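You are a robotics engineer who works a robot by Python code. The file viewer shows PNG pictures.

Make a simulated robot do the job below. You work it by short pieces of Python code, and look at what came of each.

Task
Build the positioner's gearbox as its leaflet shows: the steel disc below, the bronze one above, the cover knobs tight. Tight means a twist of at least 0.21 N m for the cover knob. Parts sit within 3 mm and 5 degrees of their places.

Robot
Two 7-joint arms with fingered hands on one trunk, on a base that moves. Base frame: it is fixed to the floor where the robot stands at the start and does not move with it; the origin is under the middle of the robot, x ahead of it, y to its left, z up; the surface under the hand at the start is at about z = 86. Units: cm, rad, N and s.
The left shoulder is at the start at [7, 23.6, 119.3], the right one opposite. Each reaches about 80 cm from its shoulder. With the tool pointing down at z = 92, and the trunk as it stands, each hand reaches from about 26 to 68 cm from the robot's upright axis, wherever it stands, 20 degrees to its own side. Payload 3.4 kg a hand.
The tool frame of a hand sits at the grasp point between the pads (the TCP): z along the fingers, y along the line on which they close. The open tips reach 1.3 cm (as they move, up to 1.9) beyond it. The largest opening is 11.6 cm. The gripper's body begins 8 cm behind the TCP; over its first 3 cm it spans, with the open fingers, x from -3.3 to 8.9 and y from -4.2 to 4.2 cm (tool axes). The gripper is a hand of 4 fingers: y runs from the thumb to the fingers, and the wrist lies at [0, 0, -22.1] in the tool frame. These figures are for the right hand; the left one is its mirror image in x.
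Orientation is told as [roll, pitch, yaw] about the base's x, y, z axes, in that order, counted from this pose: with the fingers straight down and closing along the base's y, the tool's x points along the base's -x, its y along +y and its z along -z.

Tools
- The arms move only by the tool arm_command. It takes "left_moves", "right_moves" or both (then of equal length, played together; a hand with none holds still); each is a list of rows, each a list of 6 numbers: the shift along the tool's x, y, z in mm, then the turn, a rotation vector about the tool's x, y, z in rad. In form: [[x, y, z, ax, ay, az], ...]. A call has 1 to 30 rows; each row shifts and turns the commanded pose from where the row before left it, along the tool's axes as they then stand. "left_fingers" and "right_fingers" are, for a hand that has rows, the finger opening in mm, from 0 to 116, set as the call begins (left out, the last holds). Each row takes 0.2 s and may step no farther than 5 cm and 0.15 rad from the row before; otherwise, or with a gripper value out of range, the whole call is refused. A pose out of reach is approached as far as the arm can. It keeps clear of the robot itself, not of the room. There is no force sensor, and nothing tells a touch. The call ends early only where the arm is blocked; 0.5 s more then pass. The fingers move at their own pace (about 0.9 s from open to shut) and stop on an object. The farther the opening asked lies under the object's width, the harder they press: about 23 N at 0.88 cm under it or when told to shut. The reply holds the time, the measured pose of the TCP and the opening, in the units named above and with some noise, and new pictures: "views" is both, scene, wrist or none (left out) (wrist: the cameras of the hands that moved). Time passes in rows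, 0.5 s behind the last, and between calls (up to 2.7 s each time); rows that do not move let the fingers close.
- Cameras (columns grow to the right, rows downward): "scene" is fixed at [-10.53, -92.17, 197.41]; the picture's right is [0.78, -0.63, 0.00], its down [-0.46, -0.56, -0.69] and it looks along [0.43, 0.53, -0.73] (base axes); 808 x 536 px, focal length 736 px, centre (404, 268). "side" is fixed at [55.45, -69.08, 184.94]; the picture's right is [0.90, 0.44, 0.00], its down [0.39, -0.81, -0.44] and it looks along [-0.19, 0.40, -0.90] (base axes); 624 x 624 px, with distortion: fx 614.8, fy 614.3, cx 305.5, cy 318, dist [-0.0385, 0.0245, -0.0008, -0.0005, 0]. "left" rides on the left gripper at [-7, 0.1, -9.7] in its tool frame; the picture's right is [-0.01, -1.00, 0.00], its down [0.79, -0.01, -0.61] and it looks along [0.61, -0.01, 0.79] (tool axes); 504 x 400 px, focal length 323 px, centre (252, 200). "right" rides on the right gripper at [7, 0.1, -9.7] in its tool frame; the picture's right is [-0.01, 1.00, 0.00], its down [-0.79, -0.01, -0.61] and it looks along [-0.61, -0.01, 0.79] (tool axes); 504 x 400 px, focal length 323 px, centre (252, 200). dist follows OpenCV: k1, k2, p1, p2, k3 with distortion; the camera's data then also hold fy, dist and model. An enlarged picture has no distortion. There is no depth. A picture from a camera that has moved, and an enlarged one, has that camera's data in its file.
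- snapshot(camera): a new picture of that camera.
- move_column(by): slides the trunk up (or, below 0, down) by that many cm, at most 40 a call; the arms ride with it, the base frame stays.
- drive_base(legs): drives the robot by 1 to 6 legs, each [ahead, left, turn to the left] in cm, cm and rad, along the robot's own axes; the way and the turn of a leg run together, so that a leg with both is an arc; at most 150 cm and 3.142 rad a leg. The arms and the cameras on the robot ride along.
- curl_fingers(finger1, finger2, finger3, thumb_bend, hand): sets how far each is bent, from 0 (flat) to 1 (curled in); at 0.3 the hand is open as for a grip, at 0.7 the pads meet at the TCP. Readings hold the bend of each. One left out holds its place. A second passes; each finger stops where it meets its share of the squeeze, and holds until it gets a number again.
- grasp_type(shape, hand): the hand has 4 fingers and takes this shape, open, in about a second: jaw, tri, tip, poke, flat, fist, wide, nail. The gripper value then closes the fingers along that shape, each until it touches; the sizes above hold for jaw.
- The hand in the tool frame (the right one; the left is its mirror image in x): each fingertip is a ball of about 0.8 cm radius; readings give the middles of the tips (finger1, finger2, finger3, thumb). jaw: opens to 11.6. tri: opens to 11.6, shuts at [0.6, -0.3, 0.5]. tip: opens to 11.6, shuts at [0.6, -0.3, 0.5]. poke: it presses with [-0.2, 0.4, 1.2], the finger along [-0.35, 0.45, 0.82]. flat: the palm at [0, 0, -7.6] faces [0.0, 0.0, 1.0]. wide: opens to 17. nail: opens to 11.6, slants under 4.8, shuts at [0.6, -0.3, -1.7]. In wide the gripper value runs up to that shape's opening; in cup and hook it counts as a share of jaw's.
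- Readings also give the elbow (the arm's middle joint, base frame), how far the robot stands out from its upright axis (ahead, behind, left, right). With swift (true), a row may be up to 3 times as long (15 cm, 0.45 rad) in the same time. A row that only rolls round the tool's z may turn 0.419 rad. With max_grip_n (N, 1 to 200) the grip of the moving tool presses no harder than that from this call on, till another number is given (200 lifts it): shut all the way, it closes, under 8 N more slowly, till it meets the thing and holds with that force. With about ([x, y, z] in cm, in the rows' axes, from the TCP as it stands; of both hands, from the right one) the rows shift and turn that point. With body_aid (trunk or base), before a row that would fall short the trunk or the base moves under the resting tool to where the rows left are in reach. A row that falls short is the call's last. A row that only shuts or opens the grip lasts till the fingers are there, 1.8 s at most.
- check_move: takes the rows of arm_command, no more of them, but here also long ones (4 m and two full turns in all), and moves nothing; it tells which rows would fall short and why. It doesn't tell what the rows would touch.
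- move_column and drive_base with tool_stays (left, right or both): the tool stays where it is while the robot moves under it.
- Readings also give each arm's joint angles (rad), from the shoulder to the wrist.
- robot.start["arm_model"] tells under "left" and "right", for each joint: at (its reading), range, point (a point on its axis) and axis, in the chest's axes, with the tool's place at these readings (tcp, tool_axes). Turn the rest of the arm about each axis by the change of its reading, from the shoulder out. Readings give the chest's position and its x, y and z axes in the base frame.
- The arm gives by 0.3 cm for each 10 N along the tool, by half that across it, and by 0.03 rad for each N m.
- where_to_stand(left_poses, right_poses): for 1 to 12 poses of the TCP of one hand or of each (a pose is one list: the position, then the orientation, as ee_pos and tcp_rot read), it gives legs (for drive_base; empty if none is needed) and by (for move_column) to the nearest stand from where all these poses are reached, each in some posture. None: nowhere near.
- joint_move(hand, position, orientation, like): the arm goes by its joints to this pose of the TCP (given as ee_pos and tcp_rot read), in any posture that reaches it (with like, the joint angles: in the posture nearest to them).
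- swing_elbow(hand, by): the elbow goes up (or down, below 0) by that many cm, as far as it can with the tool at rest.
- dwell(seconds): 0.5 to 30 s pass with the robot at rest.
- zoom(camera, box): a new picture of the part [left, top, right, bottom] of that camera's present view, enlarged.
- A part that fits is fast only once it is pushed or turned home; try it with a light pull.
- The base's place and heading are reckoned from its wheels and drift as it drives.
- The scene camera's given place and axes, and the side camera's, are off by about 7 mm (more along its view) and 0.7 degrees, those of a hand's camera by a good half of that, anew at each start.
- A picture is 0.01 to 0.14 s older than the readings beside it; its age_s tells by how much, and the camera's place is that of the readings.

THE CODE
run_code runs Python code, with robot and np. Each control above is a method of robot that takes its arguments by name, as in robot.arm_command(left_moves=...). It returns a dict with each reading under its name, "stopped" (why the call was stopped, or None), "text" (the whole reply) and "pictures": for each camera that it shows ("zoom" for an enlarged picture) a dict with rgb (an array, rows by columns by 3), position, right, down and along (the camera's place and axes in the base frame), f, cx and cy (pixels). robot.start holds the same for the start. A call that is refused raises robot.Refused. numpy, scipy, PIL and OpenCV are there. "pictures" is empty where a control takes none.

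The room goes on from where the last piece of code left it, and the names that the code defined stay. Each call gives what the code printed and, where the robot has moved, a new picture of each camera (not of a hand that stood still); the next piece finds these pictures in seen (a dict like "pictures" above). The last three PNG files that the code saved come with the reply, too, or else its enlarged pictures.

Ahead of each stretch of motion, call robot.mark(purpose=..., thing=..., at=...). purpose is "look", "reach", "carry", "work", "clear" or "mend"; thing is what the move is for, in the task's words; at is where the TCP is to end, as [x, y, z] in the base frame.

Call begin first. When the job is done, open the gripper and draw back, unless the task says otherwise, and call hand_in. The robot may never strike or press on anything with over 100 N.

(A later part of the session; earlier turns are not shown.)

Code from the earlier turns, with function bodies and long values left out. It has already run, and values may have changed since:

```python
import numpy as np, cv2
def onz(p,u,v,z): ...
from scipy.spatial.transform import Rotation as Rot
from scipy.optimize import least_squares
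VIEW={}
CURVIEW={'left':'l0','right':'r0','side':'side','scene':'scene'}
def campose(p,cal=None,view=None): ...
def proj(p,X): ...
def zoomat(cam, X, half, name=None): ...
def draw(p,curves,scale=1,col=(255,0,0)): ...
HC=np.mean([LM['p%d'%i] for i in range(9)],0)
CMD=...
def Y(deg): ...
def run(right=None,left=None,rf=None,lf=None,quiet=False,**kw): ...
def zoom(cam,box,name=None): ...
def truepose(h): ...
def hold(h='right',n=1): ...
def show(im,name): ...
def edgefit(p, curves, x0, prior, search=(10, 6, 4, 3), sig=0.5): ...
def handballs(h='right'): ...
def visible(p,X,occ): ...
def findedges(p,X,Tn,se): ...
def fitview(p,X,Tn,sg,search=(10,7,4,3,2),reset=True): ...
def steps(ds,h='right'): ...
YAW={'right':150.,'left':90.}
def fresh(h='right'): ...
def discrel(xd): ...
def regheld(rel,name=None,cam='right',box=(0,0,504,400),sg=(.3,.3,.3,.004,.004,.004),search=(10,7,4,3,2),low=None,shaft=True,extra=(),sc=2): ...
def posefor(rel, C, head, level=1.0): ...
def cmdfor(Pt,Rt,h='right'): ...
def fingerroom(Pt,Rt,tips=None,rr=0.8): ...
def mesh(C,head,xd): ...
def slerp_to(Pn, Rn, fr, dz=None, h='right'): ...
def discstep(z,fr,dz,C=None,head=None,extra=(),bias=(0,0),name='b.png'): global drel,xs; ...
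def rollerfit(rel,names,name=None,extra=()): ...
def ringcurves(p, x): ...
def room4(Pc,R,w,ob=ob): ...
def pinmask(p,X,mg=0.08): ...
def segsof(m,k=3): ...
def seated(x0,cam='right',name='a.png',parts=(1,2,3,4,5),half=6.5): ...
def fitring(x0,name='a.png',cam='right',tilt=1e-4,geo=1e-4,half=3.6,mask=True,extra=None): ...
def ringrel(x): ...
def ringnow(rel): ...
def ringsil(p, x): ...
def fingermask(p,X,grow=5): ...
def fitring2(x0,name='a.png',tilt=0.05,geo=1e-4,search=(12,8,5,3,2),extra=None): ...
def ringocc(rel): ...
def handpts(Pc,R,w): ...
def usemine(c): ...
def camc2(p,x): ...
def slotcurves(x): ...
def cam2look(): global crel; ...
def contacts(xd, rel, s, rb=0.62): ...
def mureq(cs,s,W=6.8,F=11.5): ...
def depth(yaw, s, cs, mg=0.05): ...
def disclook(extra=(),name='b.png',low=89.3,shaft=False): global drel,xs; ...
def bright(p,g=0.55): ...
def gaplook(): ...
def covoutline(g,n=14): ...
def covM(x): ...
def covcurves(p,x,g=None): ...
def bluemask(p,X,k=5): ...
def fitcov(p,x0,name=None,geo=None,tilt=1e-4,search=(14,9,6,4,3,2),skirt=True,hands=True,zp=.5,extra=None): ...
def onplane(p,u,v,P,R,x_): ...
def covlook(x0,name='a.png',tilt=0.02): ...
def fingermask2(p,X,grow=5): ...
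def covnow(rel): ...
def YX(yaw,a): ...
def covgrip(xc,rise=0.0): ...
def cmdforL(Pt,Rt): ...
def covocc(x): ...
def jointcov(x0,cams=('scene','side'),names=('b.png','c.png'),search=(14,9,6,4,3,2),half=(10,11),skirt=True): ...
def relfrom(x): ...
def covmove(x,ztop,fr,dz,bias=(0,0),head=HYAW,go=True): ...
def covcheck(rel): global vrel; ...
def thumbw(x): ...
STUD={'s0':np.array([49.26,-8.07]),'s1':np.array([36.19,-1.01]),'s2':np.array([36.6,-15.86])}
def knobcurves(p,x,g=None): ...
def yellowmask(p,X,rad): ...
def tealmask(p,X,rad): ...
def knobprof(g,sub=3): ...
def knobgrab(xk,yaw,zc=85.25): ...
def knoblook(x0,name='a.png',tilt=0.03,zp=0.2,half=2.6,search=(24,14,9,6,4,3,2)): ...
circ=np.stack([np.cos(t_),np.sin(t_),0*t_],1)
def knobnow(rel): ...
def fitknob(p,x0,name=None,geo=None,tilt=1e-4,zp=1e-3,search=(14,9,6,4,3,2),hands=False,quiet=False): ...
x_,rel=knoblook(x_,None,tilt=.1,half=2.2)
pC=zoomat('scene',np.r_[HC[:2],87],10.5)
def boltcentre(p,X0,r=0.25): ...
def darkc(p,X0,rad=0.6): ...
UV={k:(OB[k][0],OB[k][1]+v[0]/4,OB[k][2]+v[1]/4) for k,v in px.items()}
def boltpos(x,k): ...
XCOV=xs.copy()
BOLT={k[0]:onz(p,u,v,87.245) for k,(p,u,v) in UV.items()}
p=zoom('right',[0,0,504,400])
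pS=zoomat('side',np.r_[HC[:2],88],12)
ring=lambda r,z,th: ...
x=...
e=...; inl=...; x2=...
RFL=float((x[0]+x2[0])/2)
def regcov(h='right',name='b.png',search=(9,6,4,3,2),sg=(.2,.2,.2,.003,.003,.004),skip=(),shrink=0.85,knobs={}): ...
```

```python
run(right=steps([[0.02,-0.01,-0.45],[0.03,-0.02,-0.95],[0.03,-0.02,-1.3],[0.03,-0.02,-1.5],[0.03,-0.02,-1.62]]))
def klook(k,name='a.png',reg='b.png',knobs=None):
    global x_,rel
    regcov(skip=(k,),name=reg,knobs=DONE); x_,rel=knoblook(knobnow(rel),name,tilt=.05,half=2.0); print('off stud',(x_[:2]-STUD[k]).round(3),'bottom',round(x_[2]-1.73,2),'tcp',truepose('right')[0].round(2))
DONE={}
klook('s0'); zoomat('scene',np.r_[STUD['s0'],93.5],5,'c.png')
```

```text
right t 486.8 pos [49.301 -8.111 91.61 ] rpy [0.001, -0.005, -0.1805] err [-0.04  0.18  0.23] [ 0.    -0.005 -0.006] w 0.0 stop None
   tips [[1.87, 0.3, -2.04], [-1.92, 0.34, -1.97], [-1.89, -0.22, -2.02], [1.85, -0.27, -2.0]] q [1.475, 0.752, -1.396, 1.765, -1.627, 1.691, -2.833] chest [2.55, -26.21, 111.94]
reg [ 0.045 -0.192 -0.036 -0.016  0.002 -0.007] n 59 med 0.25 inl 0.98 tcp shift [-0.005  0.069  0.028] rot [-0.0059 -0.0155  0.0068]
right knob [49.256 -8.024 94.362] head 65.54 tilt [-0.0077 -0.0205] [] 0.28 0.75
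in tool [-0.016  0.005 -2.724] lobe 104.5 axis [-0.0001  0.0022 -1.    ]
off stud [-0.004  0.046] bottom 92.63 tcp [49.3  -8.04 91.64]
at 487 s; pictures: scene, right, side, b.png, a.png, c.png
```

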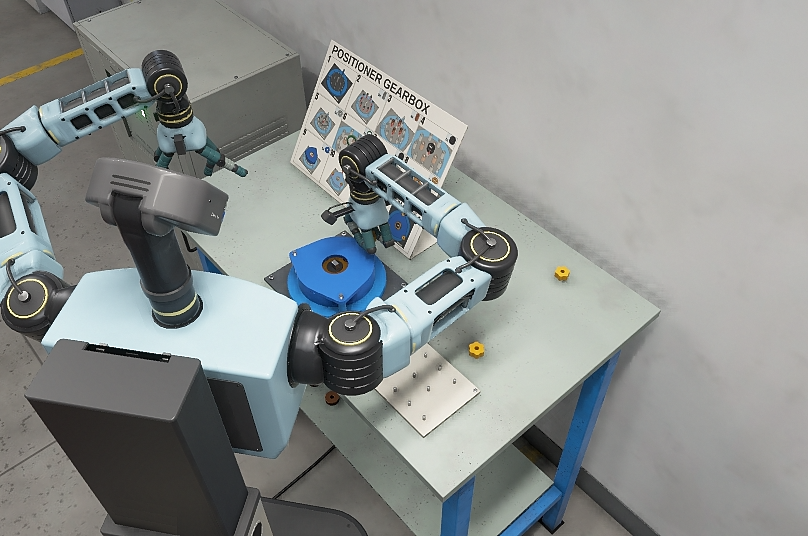

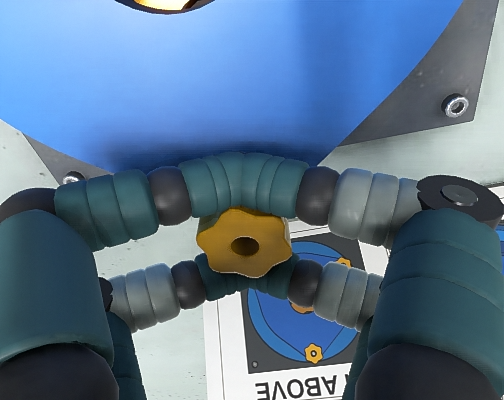

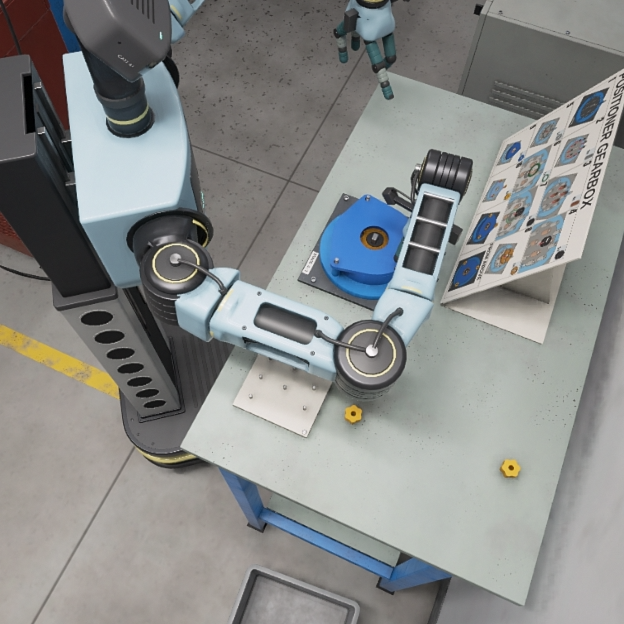

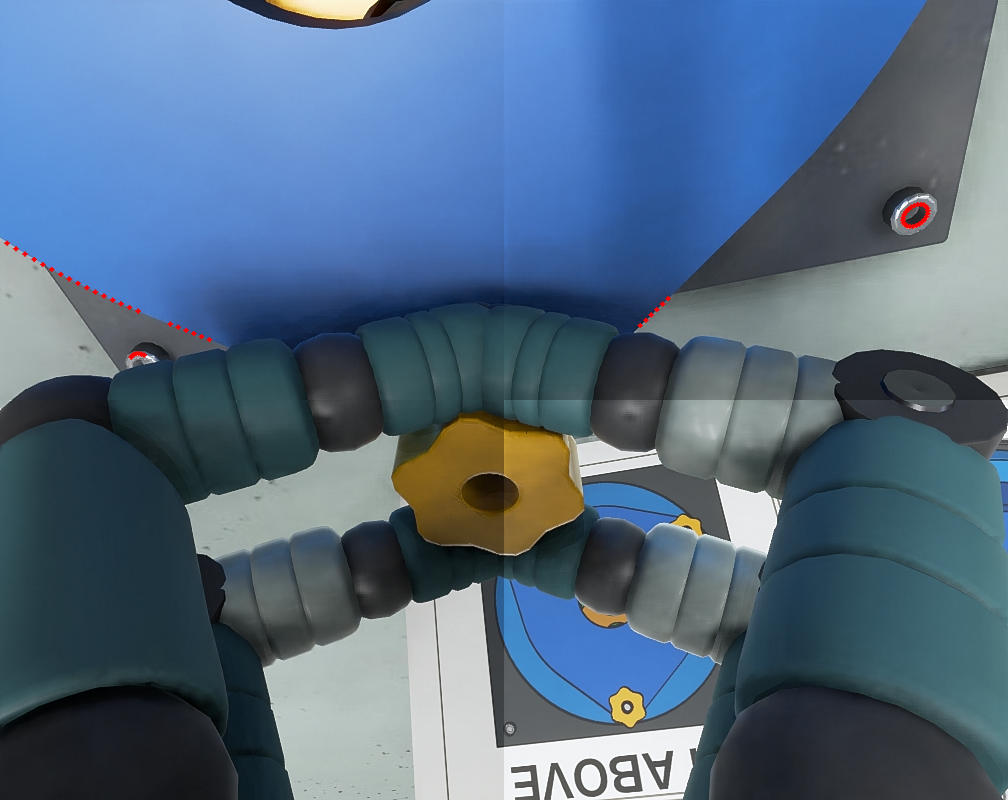

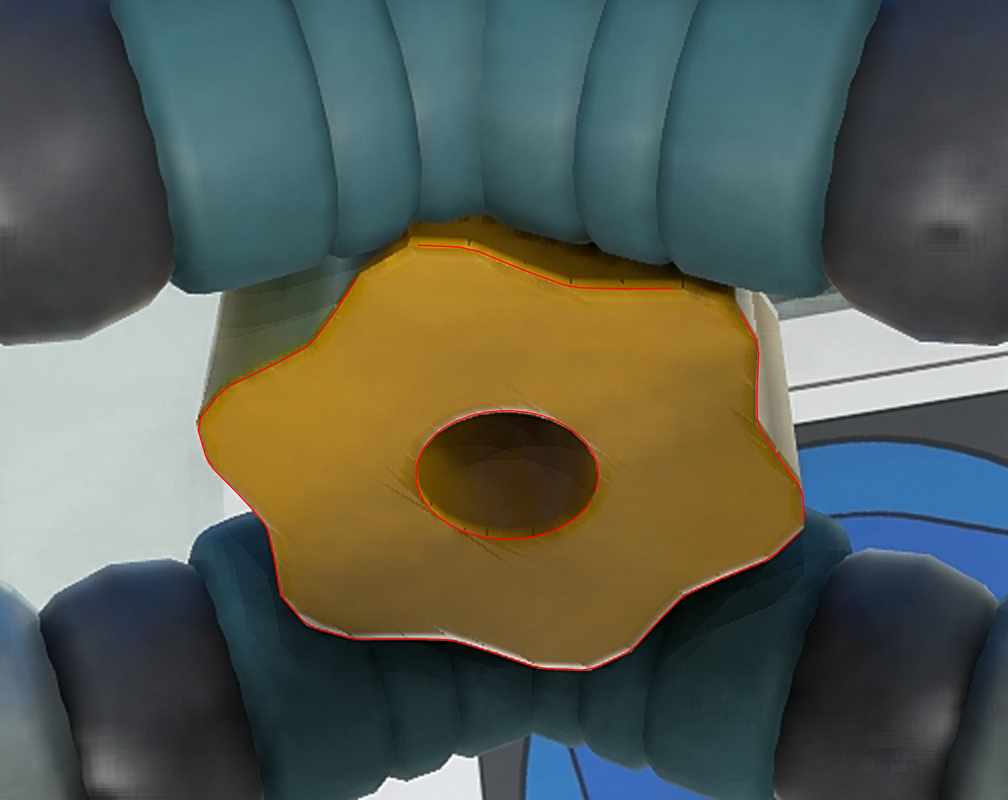

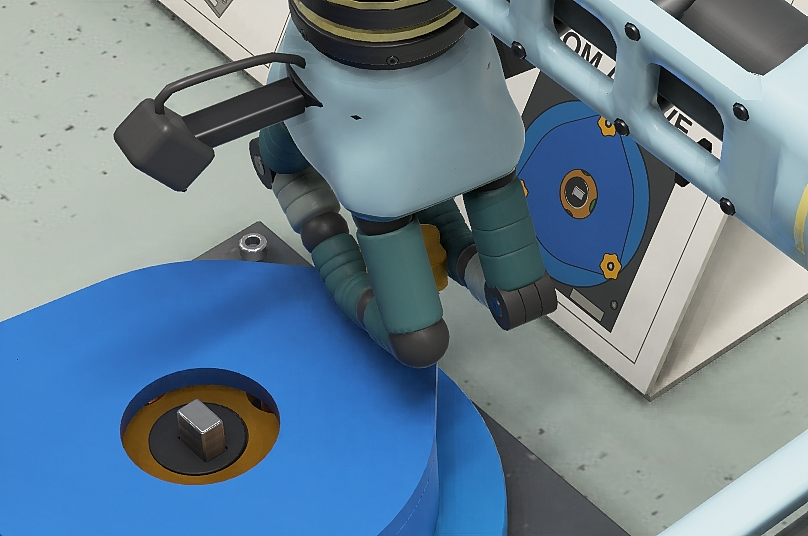

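```python
run(right=steps([[0,0,-0.2],[0,0,-0.33]]))
klook('s0',reg=None)
```

```text
right t 487.4 pos [49.301 -8.111 91.6  ] rpy [0.002, -0.006, -0.1795] err [-0.04  0.18  0.55] [ 0.001 -0.006 -0.005] w 0.0 stop None
   tips [[1.87, 0.3, -2.04], [-1.9, 0.31, -1.9], [-1.89, -0.22, -2.02], [1.92, -0.34, -1.98]] q [1.475, 0.752, -1.396, 1.765, -1.628, 1.689, -2.833] chest [2.52, -26.23, 111.94]
reg [ 0.028 -0.003 -0.031  0.    -0.     0.   ] n 52 med 0.17 inl 1.0 tcp shift [-0.017  0.028  0.023] rot [-0.0001  0.     -0.0005]
right knob [49.285 -8.086 94.354] head 65.24 tilt [-0.0018 -0.0035] [] 0.19 0.86
in tool [-0.019  0.004 -2.731] lobe 104.4 axis [-0.0026  0.0034 -1.    ]
off stud [ 0.025 -0.016] bottom 92.62 tcp [49.28 -8.08 91.62]
at 487 s; pictures: scene, side, a.png
```

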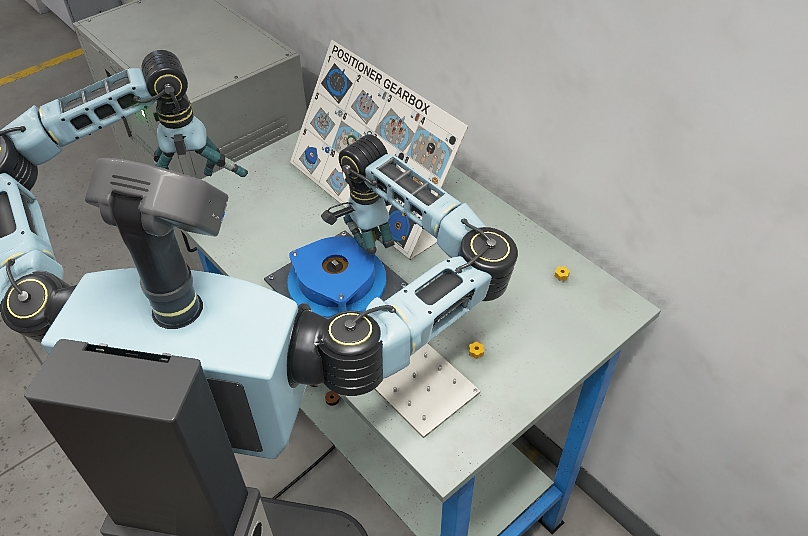

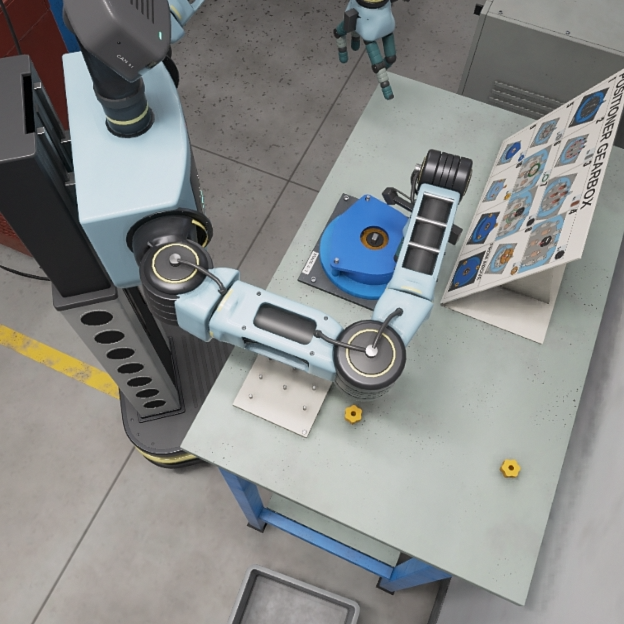

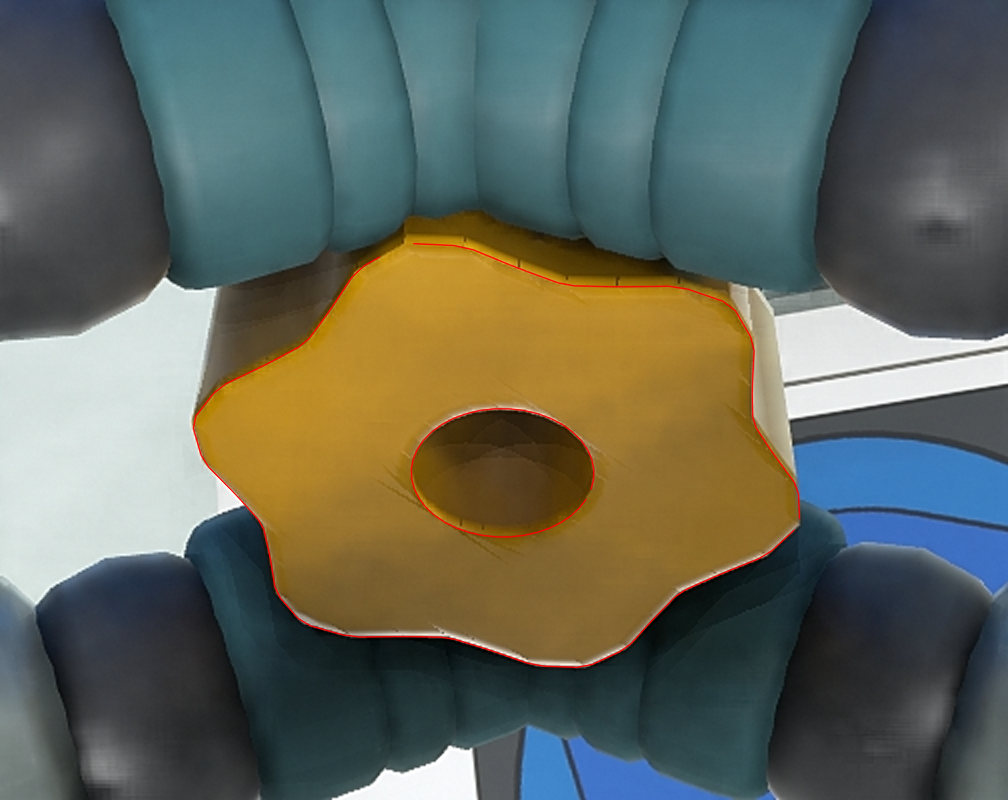

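```python
def roll(deg,n,dz=0.0,ease=True,**kw):
    P,R=CMD['right']; w=np.ones(n)
    if ease and n>3: w[0]=w[-1]=0.55
    f=np.cumsum(w)/w.sum(); y0=YAW['right']; ps=[(P+[0,0,dz*a],Y(y0+deg*a)) for a in f]; run(right=ps,**kw); YAW['right']=y0+deg
robot.mark(purpose='work',thing='cover knob',at=[49.26,-8.07,91.2])
roll(-180,10)
klook('s0'); zoomat('scene',np.r_[STUD['s0'],93.5],5,'c.png')
```

```text
right t 490.0 pos [49.272 -7.89  91.53 ] rpy [-0.001, 0.0, 2.9695] err [-0.07  0.4   0.48] [ 0.001 -0.     0.002] w 0.0 stop None
   tips [[1.87, 0.3, -2.04], [-1.9, 0.31, -1.9], [-1.89, -0.22, -2.02], [1.92, -0.34, -1.98]] q [1.438, 0.747, -1.356, 1.759, -1.648, 1.707, 0.298] chest [2.48, -26.11, 112.06]
reg [ 0.2   -0.008  0.001 -0.    -0.002  0.   ] n 156 med 0.33 inl 0.9 tcp shift [-0.026 -0.174 -0.005] rot [ 0.0014 -0.0002 -0.0014]
right knob [49.233 -8.083 94.285] head -113.96 tilt [0.0015 0.0013] [] 0.16 0.92
in tool [-0.008  0.012 -2.76 ] lobe 104.0 axis [ 0.002  -0.0023 -1.    ]
off stud [-0.027 -0.013] bottom 92.56 tcp [49.25 -8.06 91.52]
at 490 s; pictures: scene, right, side, b.png, a.png, c.png
```

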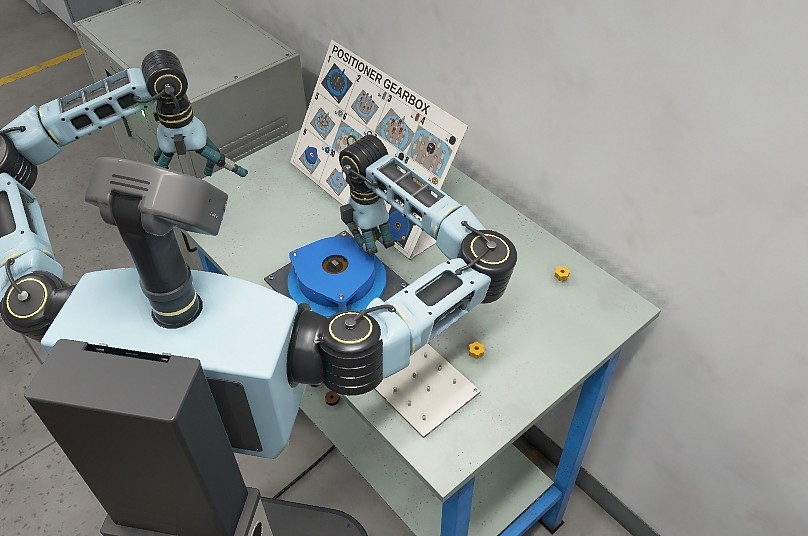

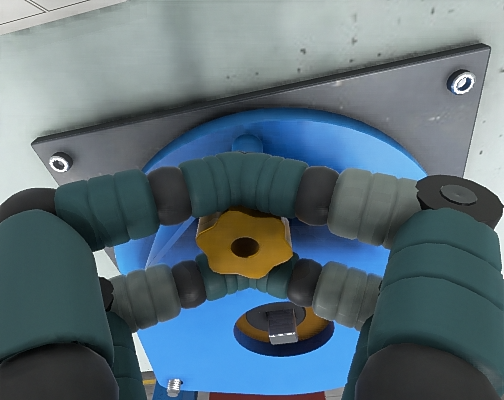

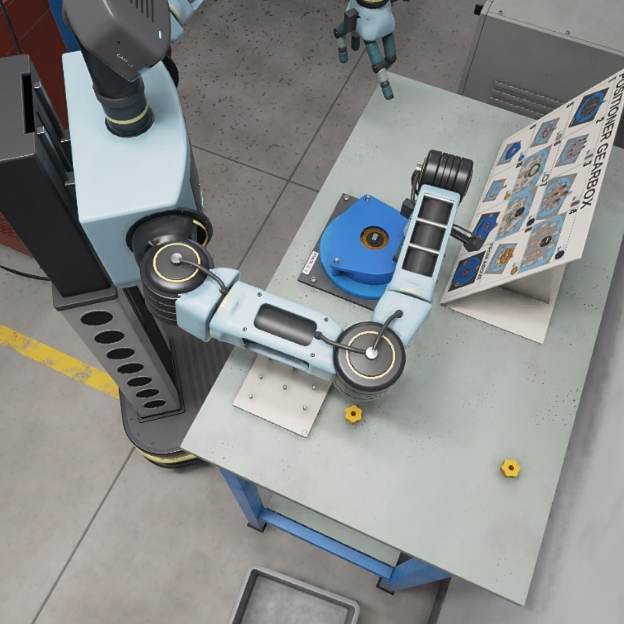

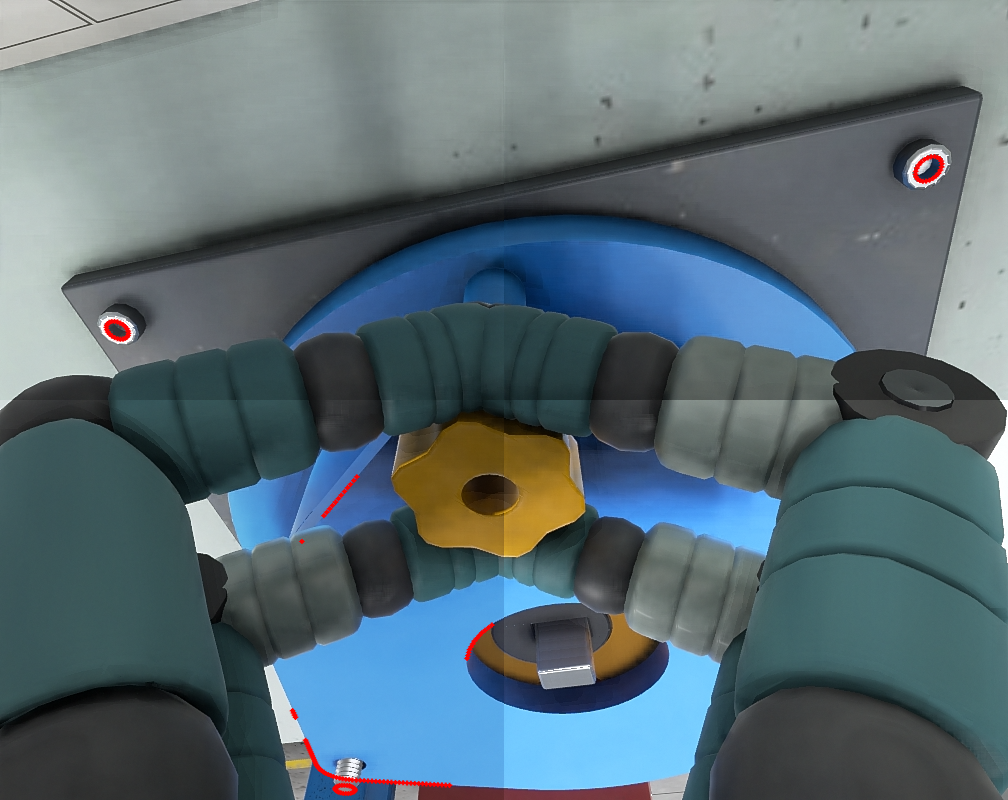

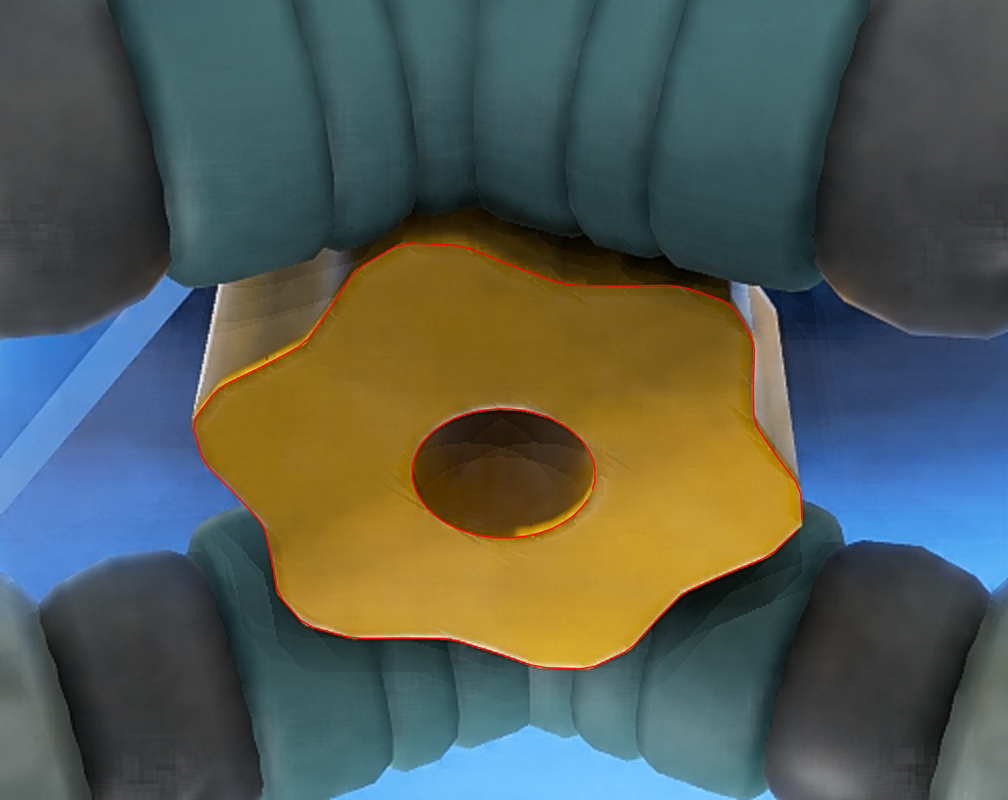

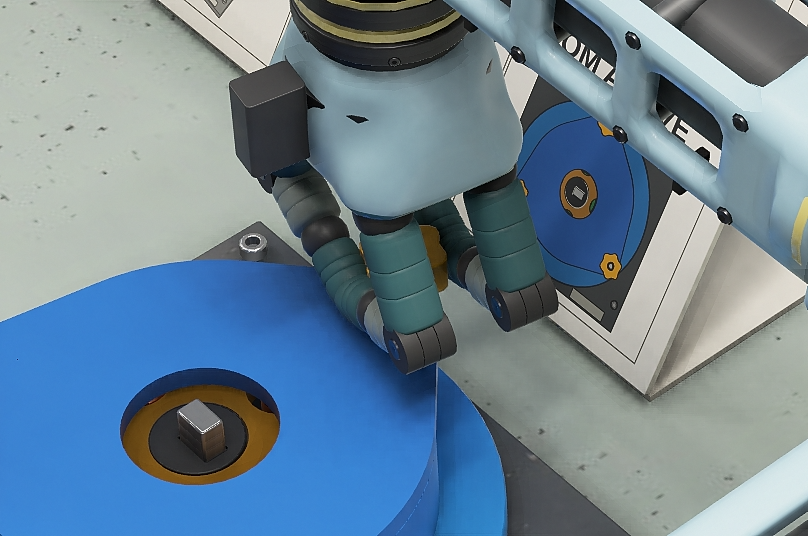

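```python
roll(-148,8)
klook('s0',reg=None)
```

```text
right t 492.2 pos [49.351 -8.001 91.58 ] rpy [-0.004, -0.003, 0.3855] err [0.01 0.29 0.53] [-0.003 -0.004  0.002] w 0.0 stop None
   tips [[1.87, 0.3, -2.04], [-1.9, 0.31, -1.9], [-1.89, -0.22, -2.02], [1.92, -0.34, -1.98]] q [1.379, 0.735, -1.286, 1.761, -1.689, 1.749, 2.878] chest [2.49, -26.09, 112.07]
reg [ 0.05  -0.087 -0.116 -0.    -0.    -0.017] n 54 med 0.32 inl 0.85 tcp shift [-0.14  -0.011  0.042] rot [-0.0099 -0.0041  0.0132]
right knob [49.186 -7.97  94.394] head 98.99 tilt [-0.0074 -0.003 ] [] 0.14 0.89
in tool [-0.001  0.008 -2.772] lobe 103.9 axis [-0.0027 -0.0068 -1.    ]
off stud [-0.074  0.1  ] bottom 92.66 tcp [49.21 -8.01 91.62]
at 492 s; pictures: scene, right, side, a.png
```

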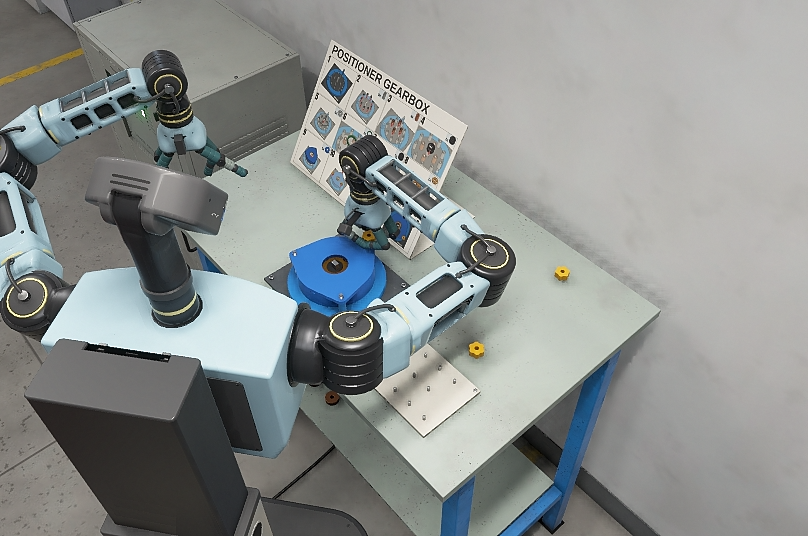

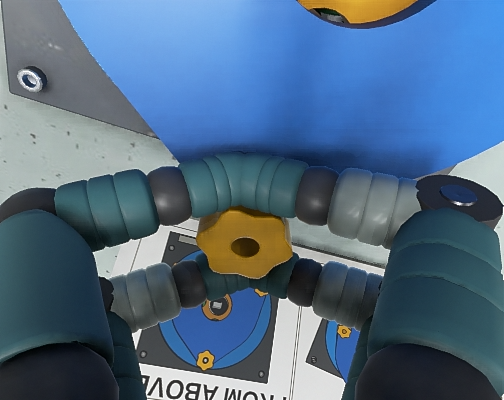

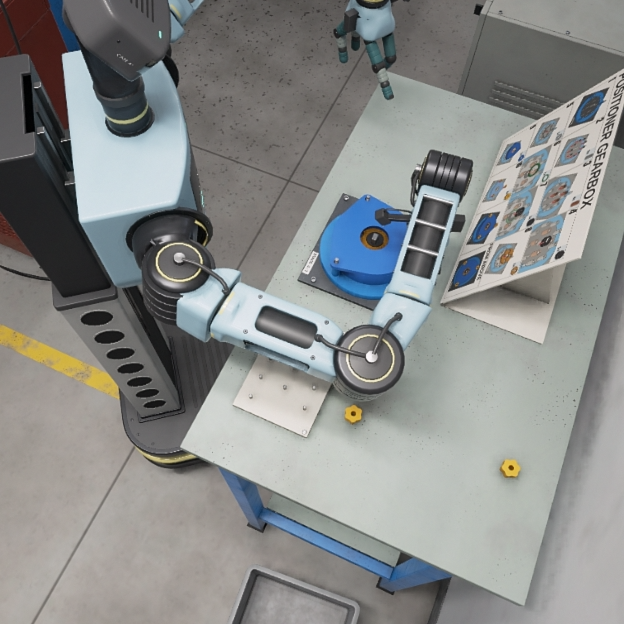

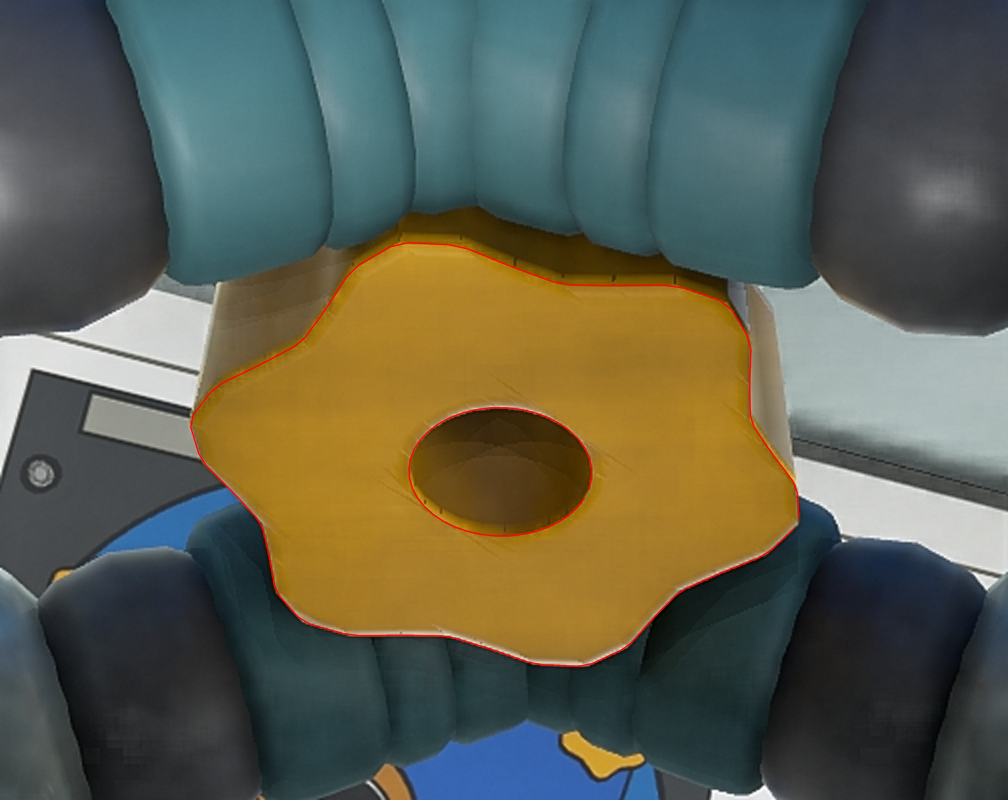

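```python
pz=zoomat('scene',np.r_[STUD['s0'],93.5],3)
def kz(p,x0,name=None,hands=True):
    # knob on its stud: only height and heading are free
    x0=np.array(x0,float); cs=knobcurves(p,x0); sg=[(i,s) for i in(0,1) for s in segsof(yellowmask(p,cs[i],3)&(visible(p,cs[i],[(c,r*.85) for c,r in handballs('right')]) if hands else True))]
    cv=lambda x:(lambda cs:[cs[i][s] for i,s in sg])(knobcurves(p,x))
    x,e,inl=edgefit(p,cv,x0,np.array([.02,.02,.3,.2,1e-4,1e-4]),search=(6,4,3,2)); print(p['cam'],'knob',x[:3].round(3),'head',np.degrees(x[3]).round(1),round(e,2),round(inl,2))
    if name:
        im=draw(p,cv(x),4); u,v=(proj(p,x[:3])*4).astype(int); show(im[max(0,v-400):v+500,max(0,u-550):u+550],name)
    return x
xz=kz(pz,np.r_[STUD['s0'],94.35,x_[3],0,0],'a.png')
regcov(skip=('s0',),name='b.png',sg=(.2,.2,.2,.001,.001,.002)); print(knobnow(rel).round(3))
show(pz['rgb'],'c.png')
```

```text
scene knob [49.26  -8.07  94.258] head 98.4 0.26 1.0
reg [ 0.035 -0.079 -0.038  0.     0.    -0.016] n 54 med 0.31 inl 0.81 tcp shift [-0.089 -0.001 -0.016] rot [-0.0088 -0.0034  0.0124]
[49.239 -7.962 94.336  1.727 -0.006 -0.002]
at 492 s; pictures: a.png, b.png, c.png
```

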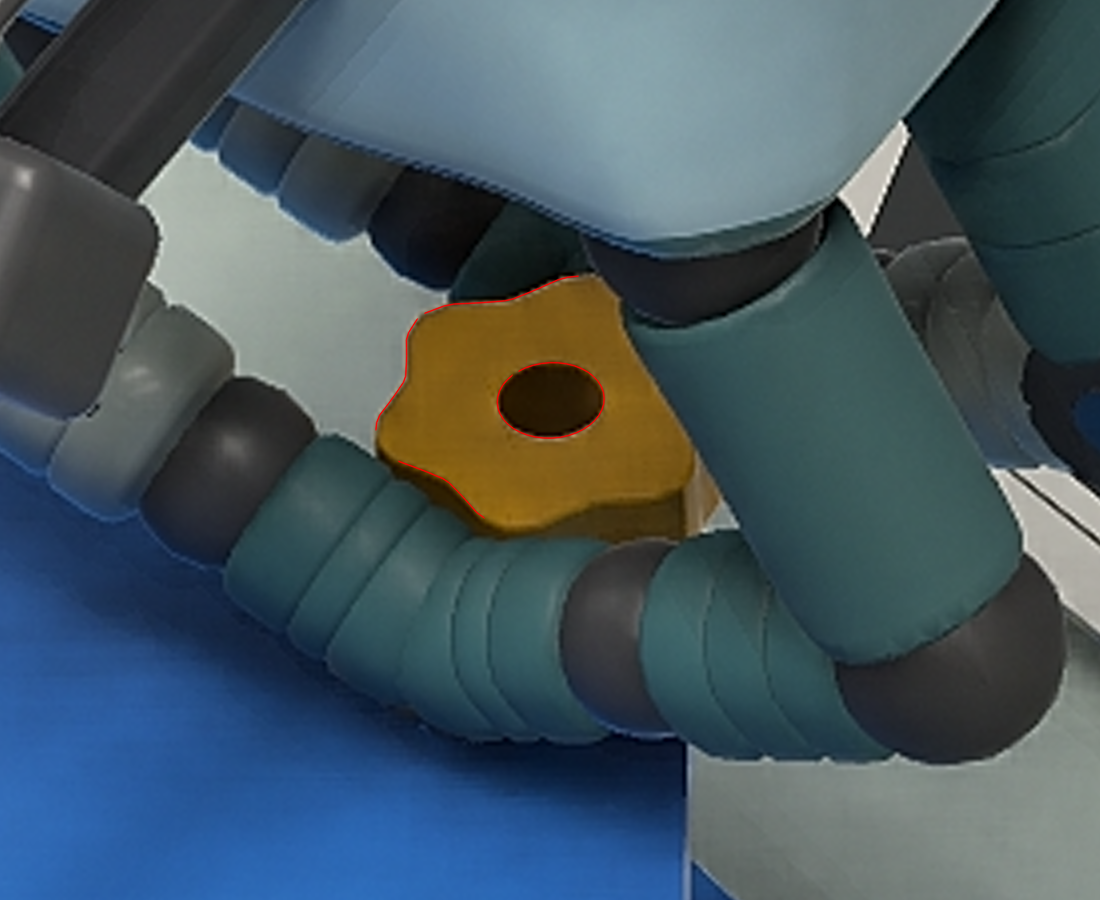

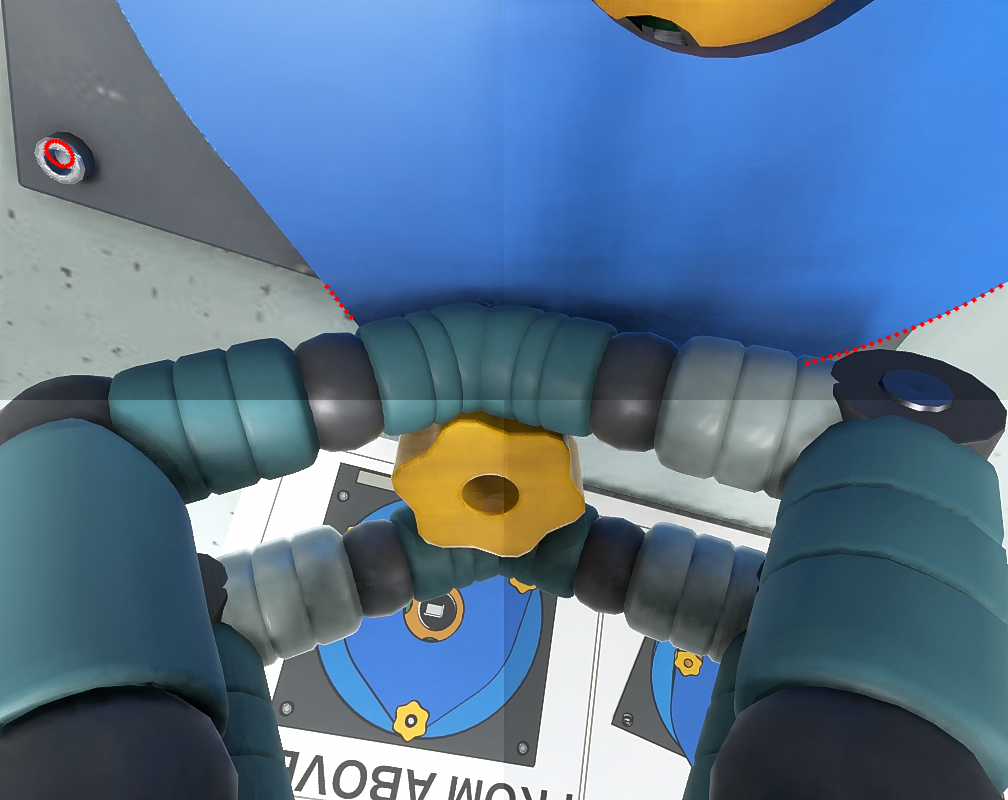

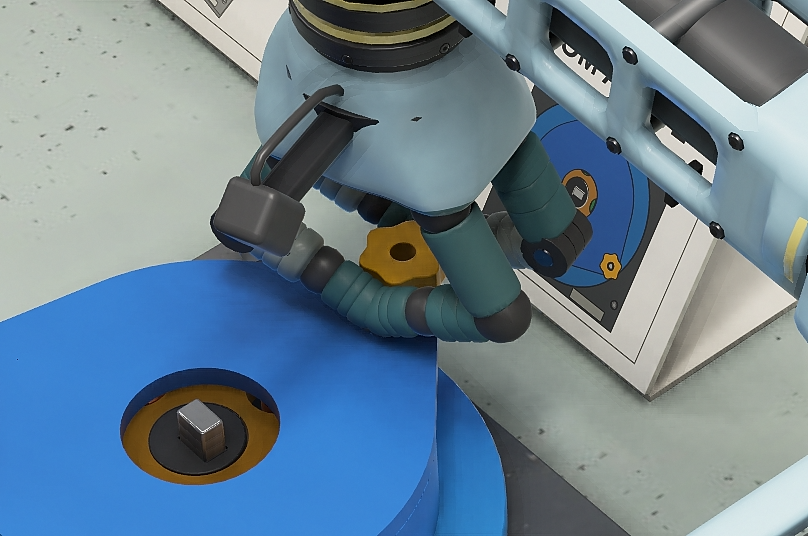

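```python
run(right=steps([[0,0,0.45],[0,0,0.9]]))
fresh('right'); pz=zoomat('scene',np.r_[STUD['s0'],93.5],3); xz=kz(pz,xz,'b.png')
x_,rel=knoblook(knobnow(rel),'a.png',tilt=.05,half=2.0)
```

```text
right t 493.2 pos [49.391 -7.981 91.67 ] rpy [-0.004, -0.001, 0.3835] err [ 0.05  0.31 -0.28] [-0.003 -0.002 -0.   ] w 0.0 stop None
   tips [[1.89, 0.35, -1.92], [-1.95, 0.31, -1.83], [-1.88, -0.23, -1.86], [1.91, -0.27, -1.81]] q [1.384, 0.737, -1.283, 1.766, -1.684, 1.758, 2.885] chest [2.61, -26.09, 112.0]
scene knob [49.262 -8.07  94.264] head 98.2 0.2 1.0
right knob [49.381 -7.967 94.202] head 98.22 tilt [0.006  0.0024] [] 0.16 0.89
in tool [ 0.001  0.006 -2.532] lobe 103.8 axis [-0.0014 -0.0107 -0.9999]
at 493 s; pictures: scene, side, b.png, a.png
```

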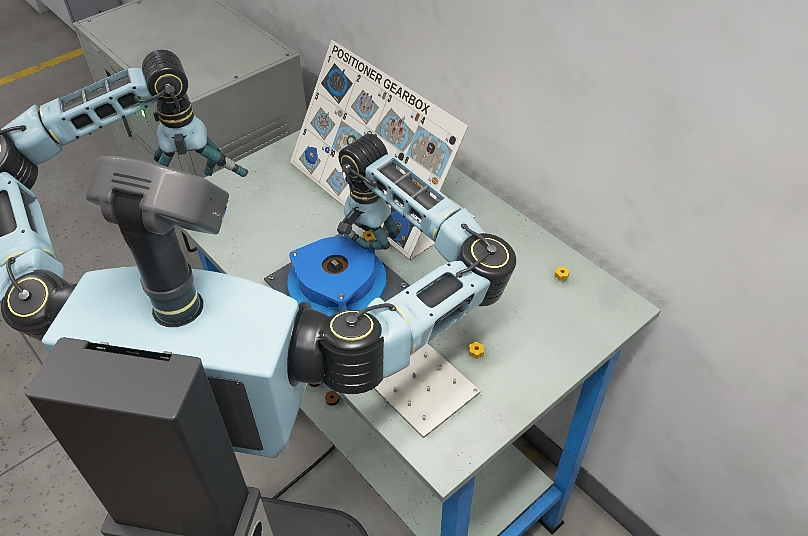

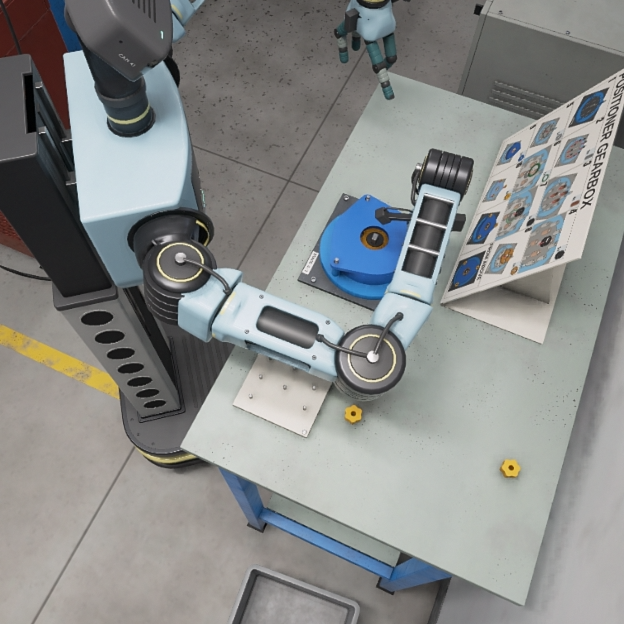

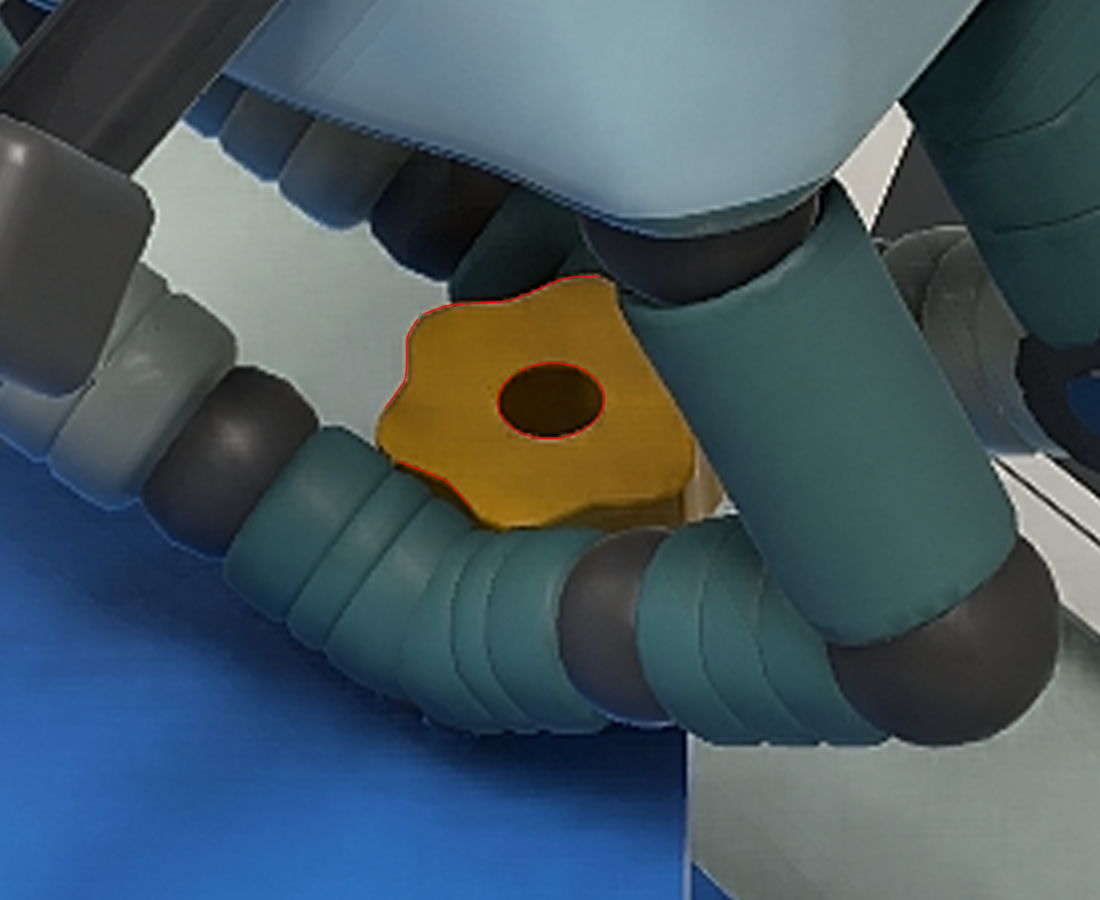

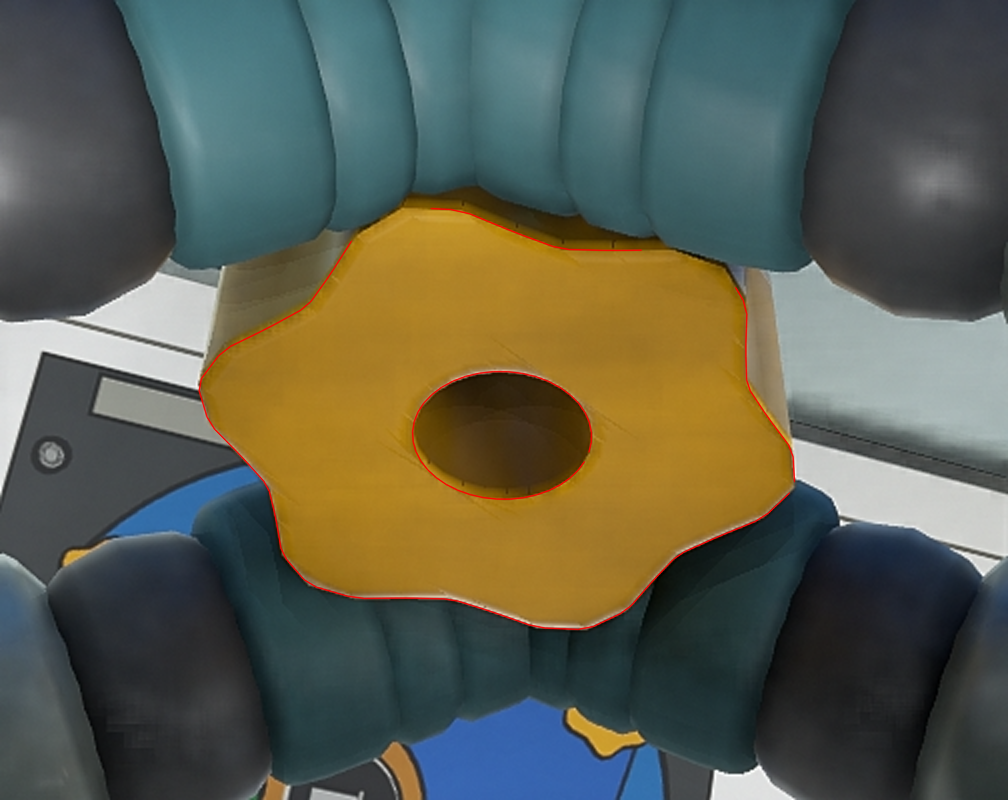

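```python
def stroke(deg,rf,d=(0,0,0),rate=0.40,quiet=True,holdrows=1):
    P,R=CMD['right']; y0=YAW['right']; a=np.radians(abs(deg)); n=max(1,int(np.ceil((a-0.28)/rate))); w=np.r_[0.14,np.full(n,(a-0.28)/n),0.14]; f=np.cumsum(w)/w.sum()
    ps=hold('right',holdrows)+[(P+np.array(d,float),Y(y0+deg*t)) for t in f]; run(right=ps,rf=rf,quiet=quiet); YAW['right']=y0+deg
stroke(330,22,d=(0,-0.05,-0.15),quiet=False)
x_,rel=knoblook(np.r_[STUD['s0']+knobnow(rel)[:2]*0+[0.05,0.05],94.26,np.radians(98.2),0,0],'a.png',tilt=.002,half=2.6)
```

```text
right t 497.8 pos [49.311 -8.081 91.97 ] rpy [0.002, 0.0, -0.1425] err [-0.03  0.26  0.17] [ 0.002 -0.    -0.003] w 2.26 stop None
   tips [[1.87, 1.9, -1.72], [-1.92, 1.92, -1.82], [-1.9, -1.9, -1.69], [1.85, -2.03, -1.71]] q [1.464, 0.754, -1.382, 1.765, -1.628, 1.696, -2.871] chest [2.57, -25.99, 112.31]
right knob [49.278 -8.065 94.228] head 98.29 tilt [ 0.0006 -0.0247] [] 0.42 0.73
in tool [ 0.035  0.016 -2.258] lobe 73.5 axis [ 0.0242 -0.0022 -0.9997]
at 498 s; pictures: scene, right, side, a.png
```

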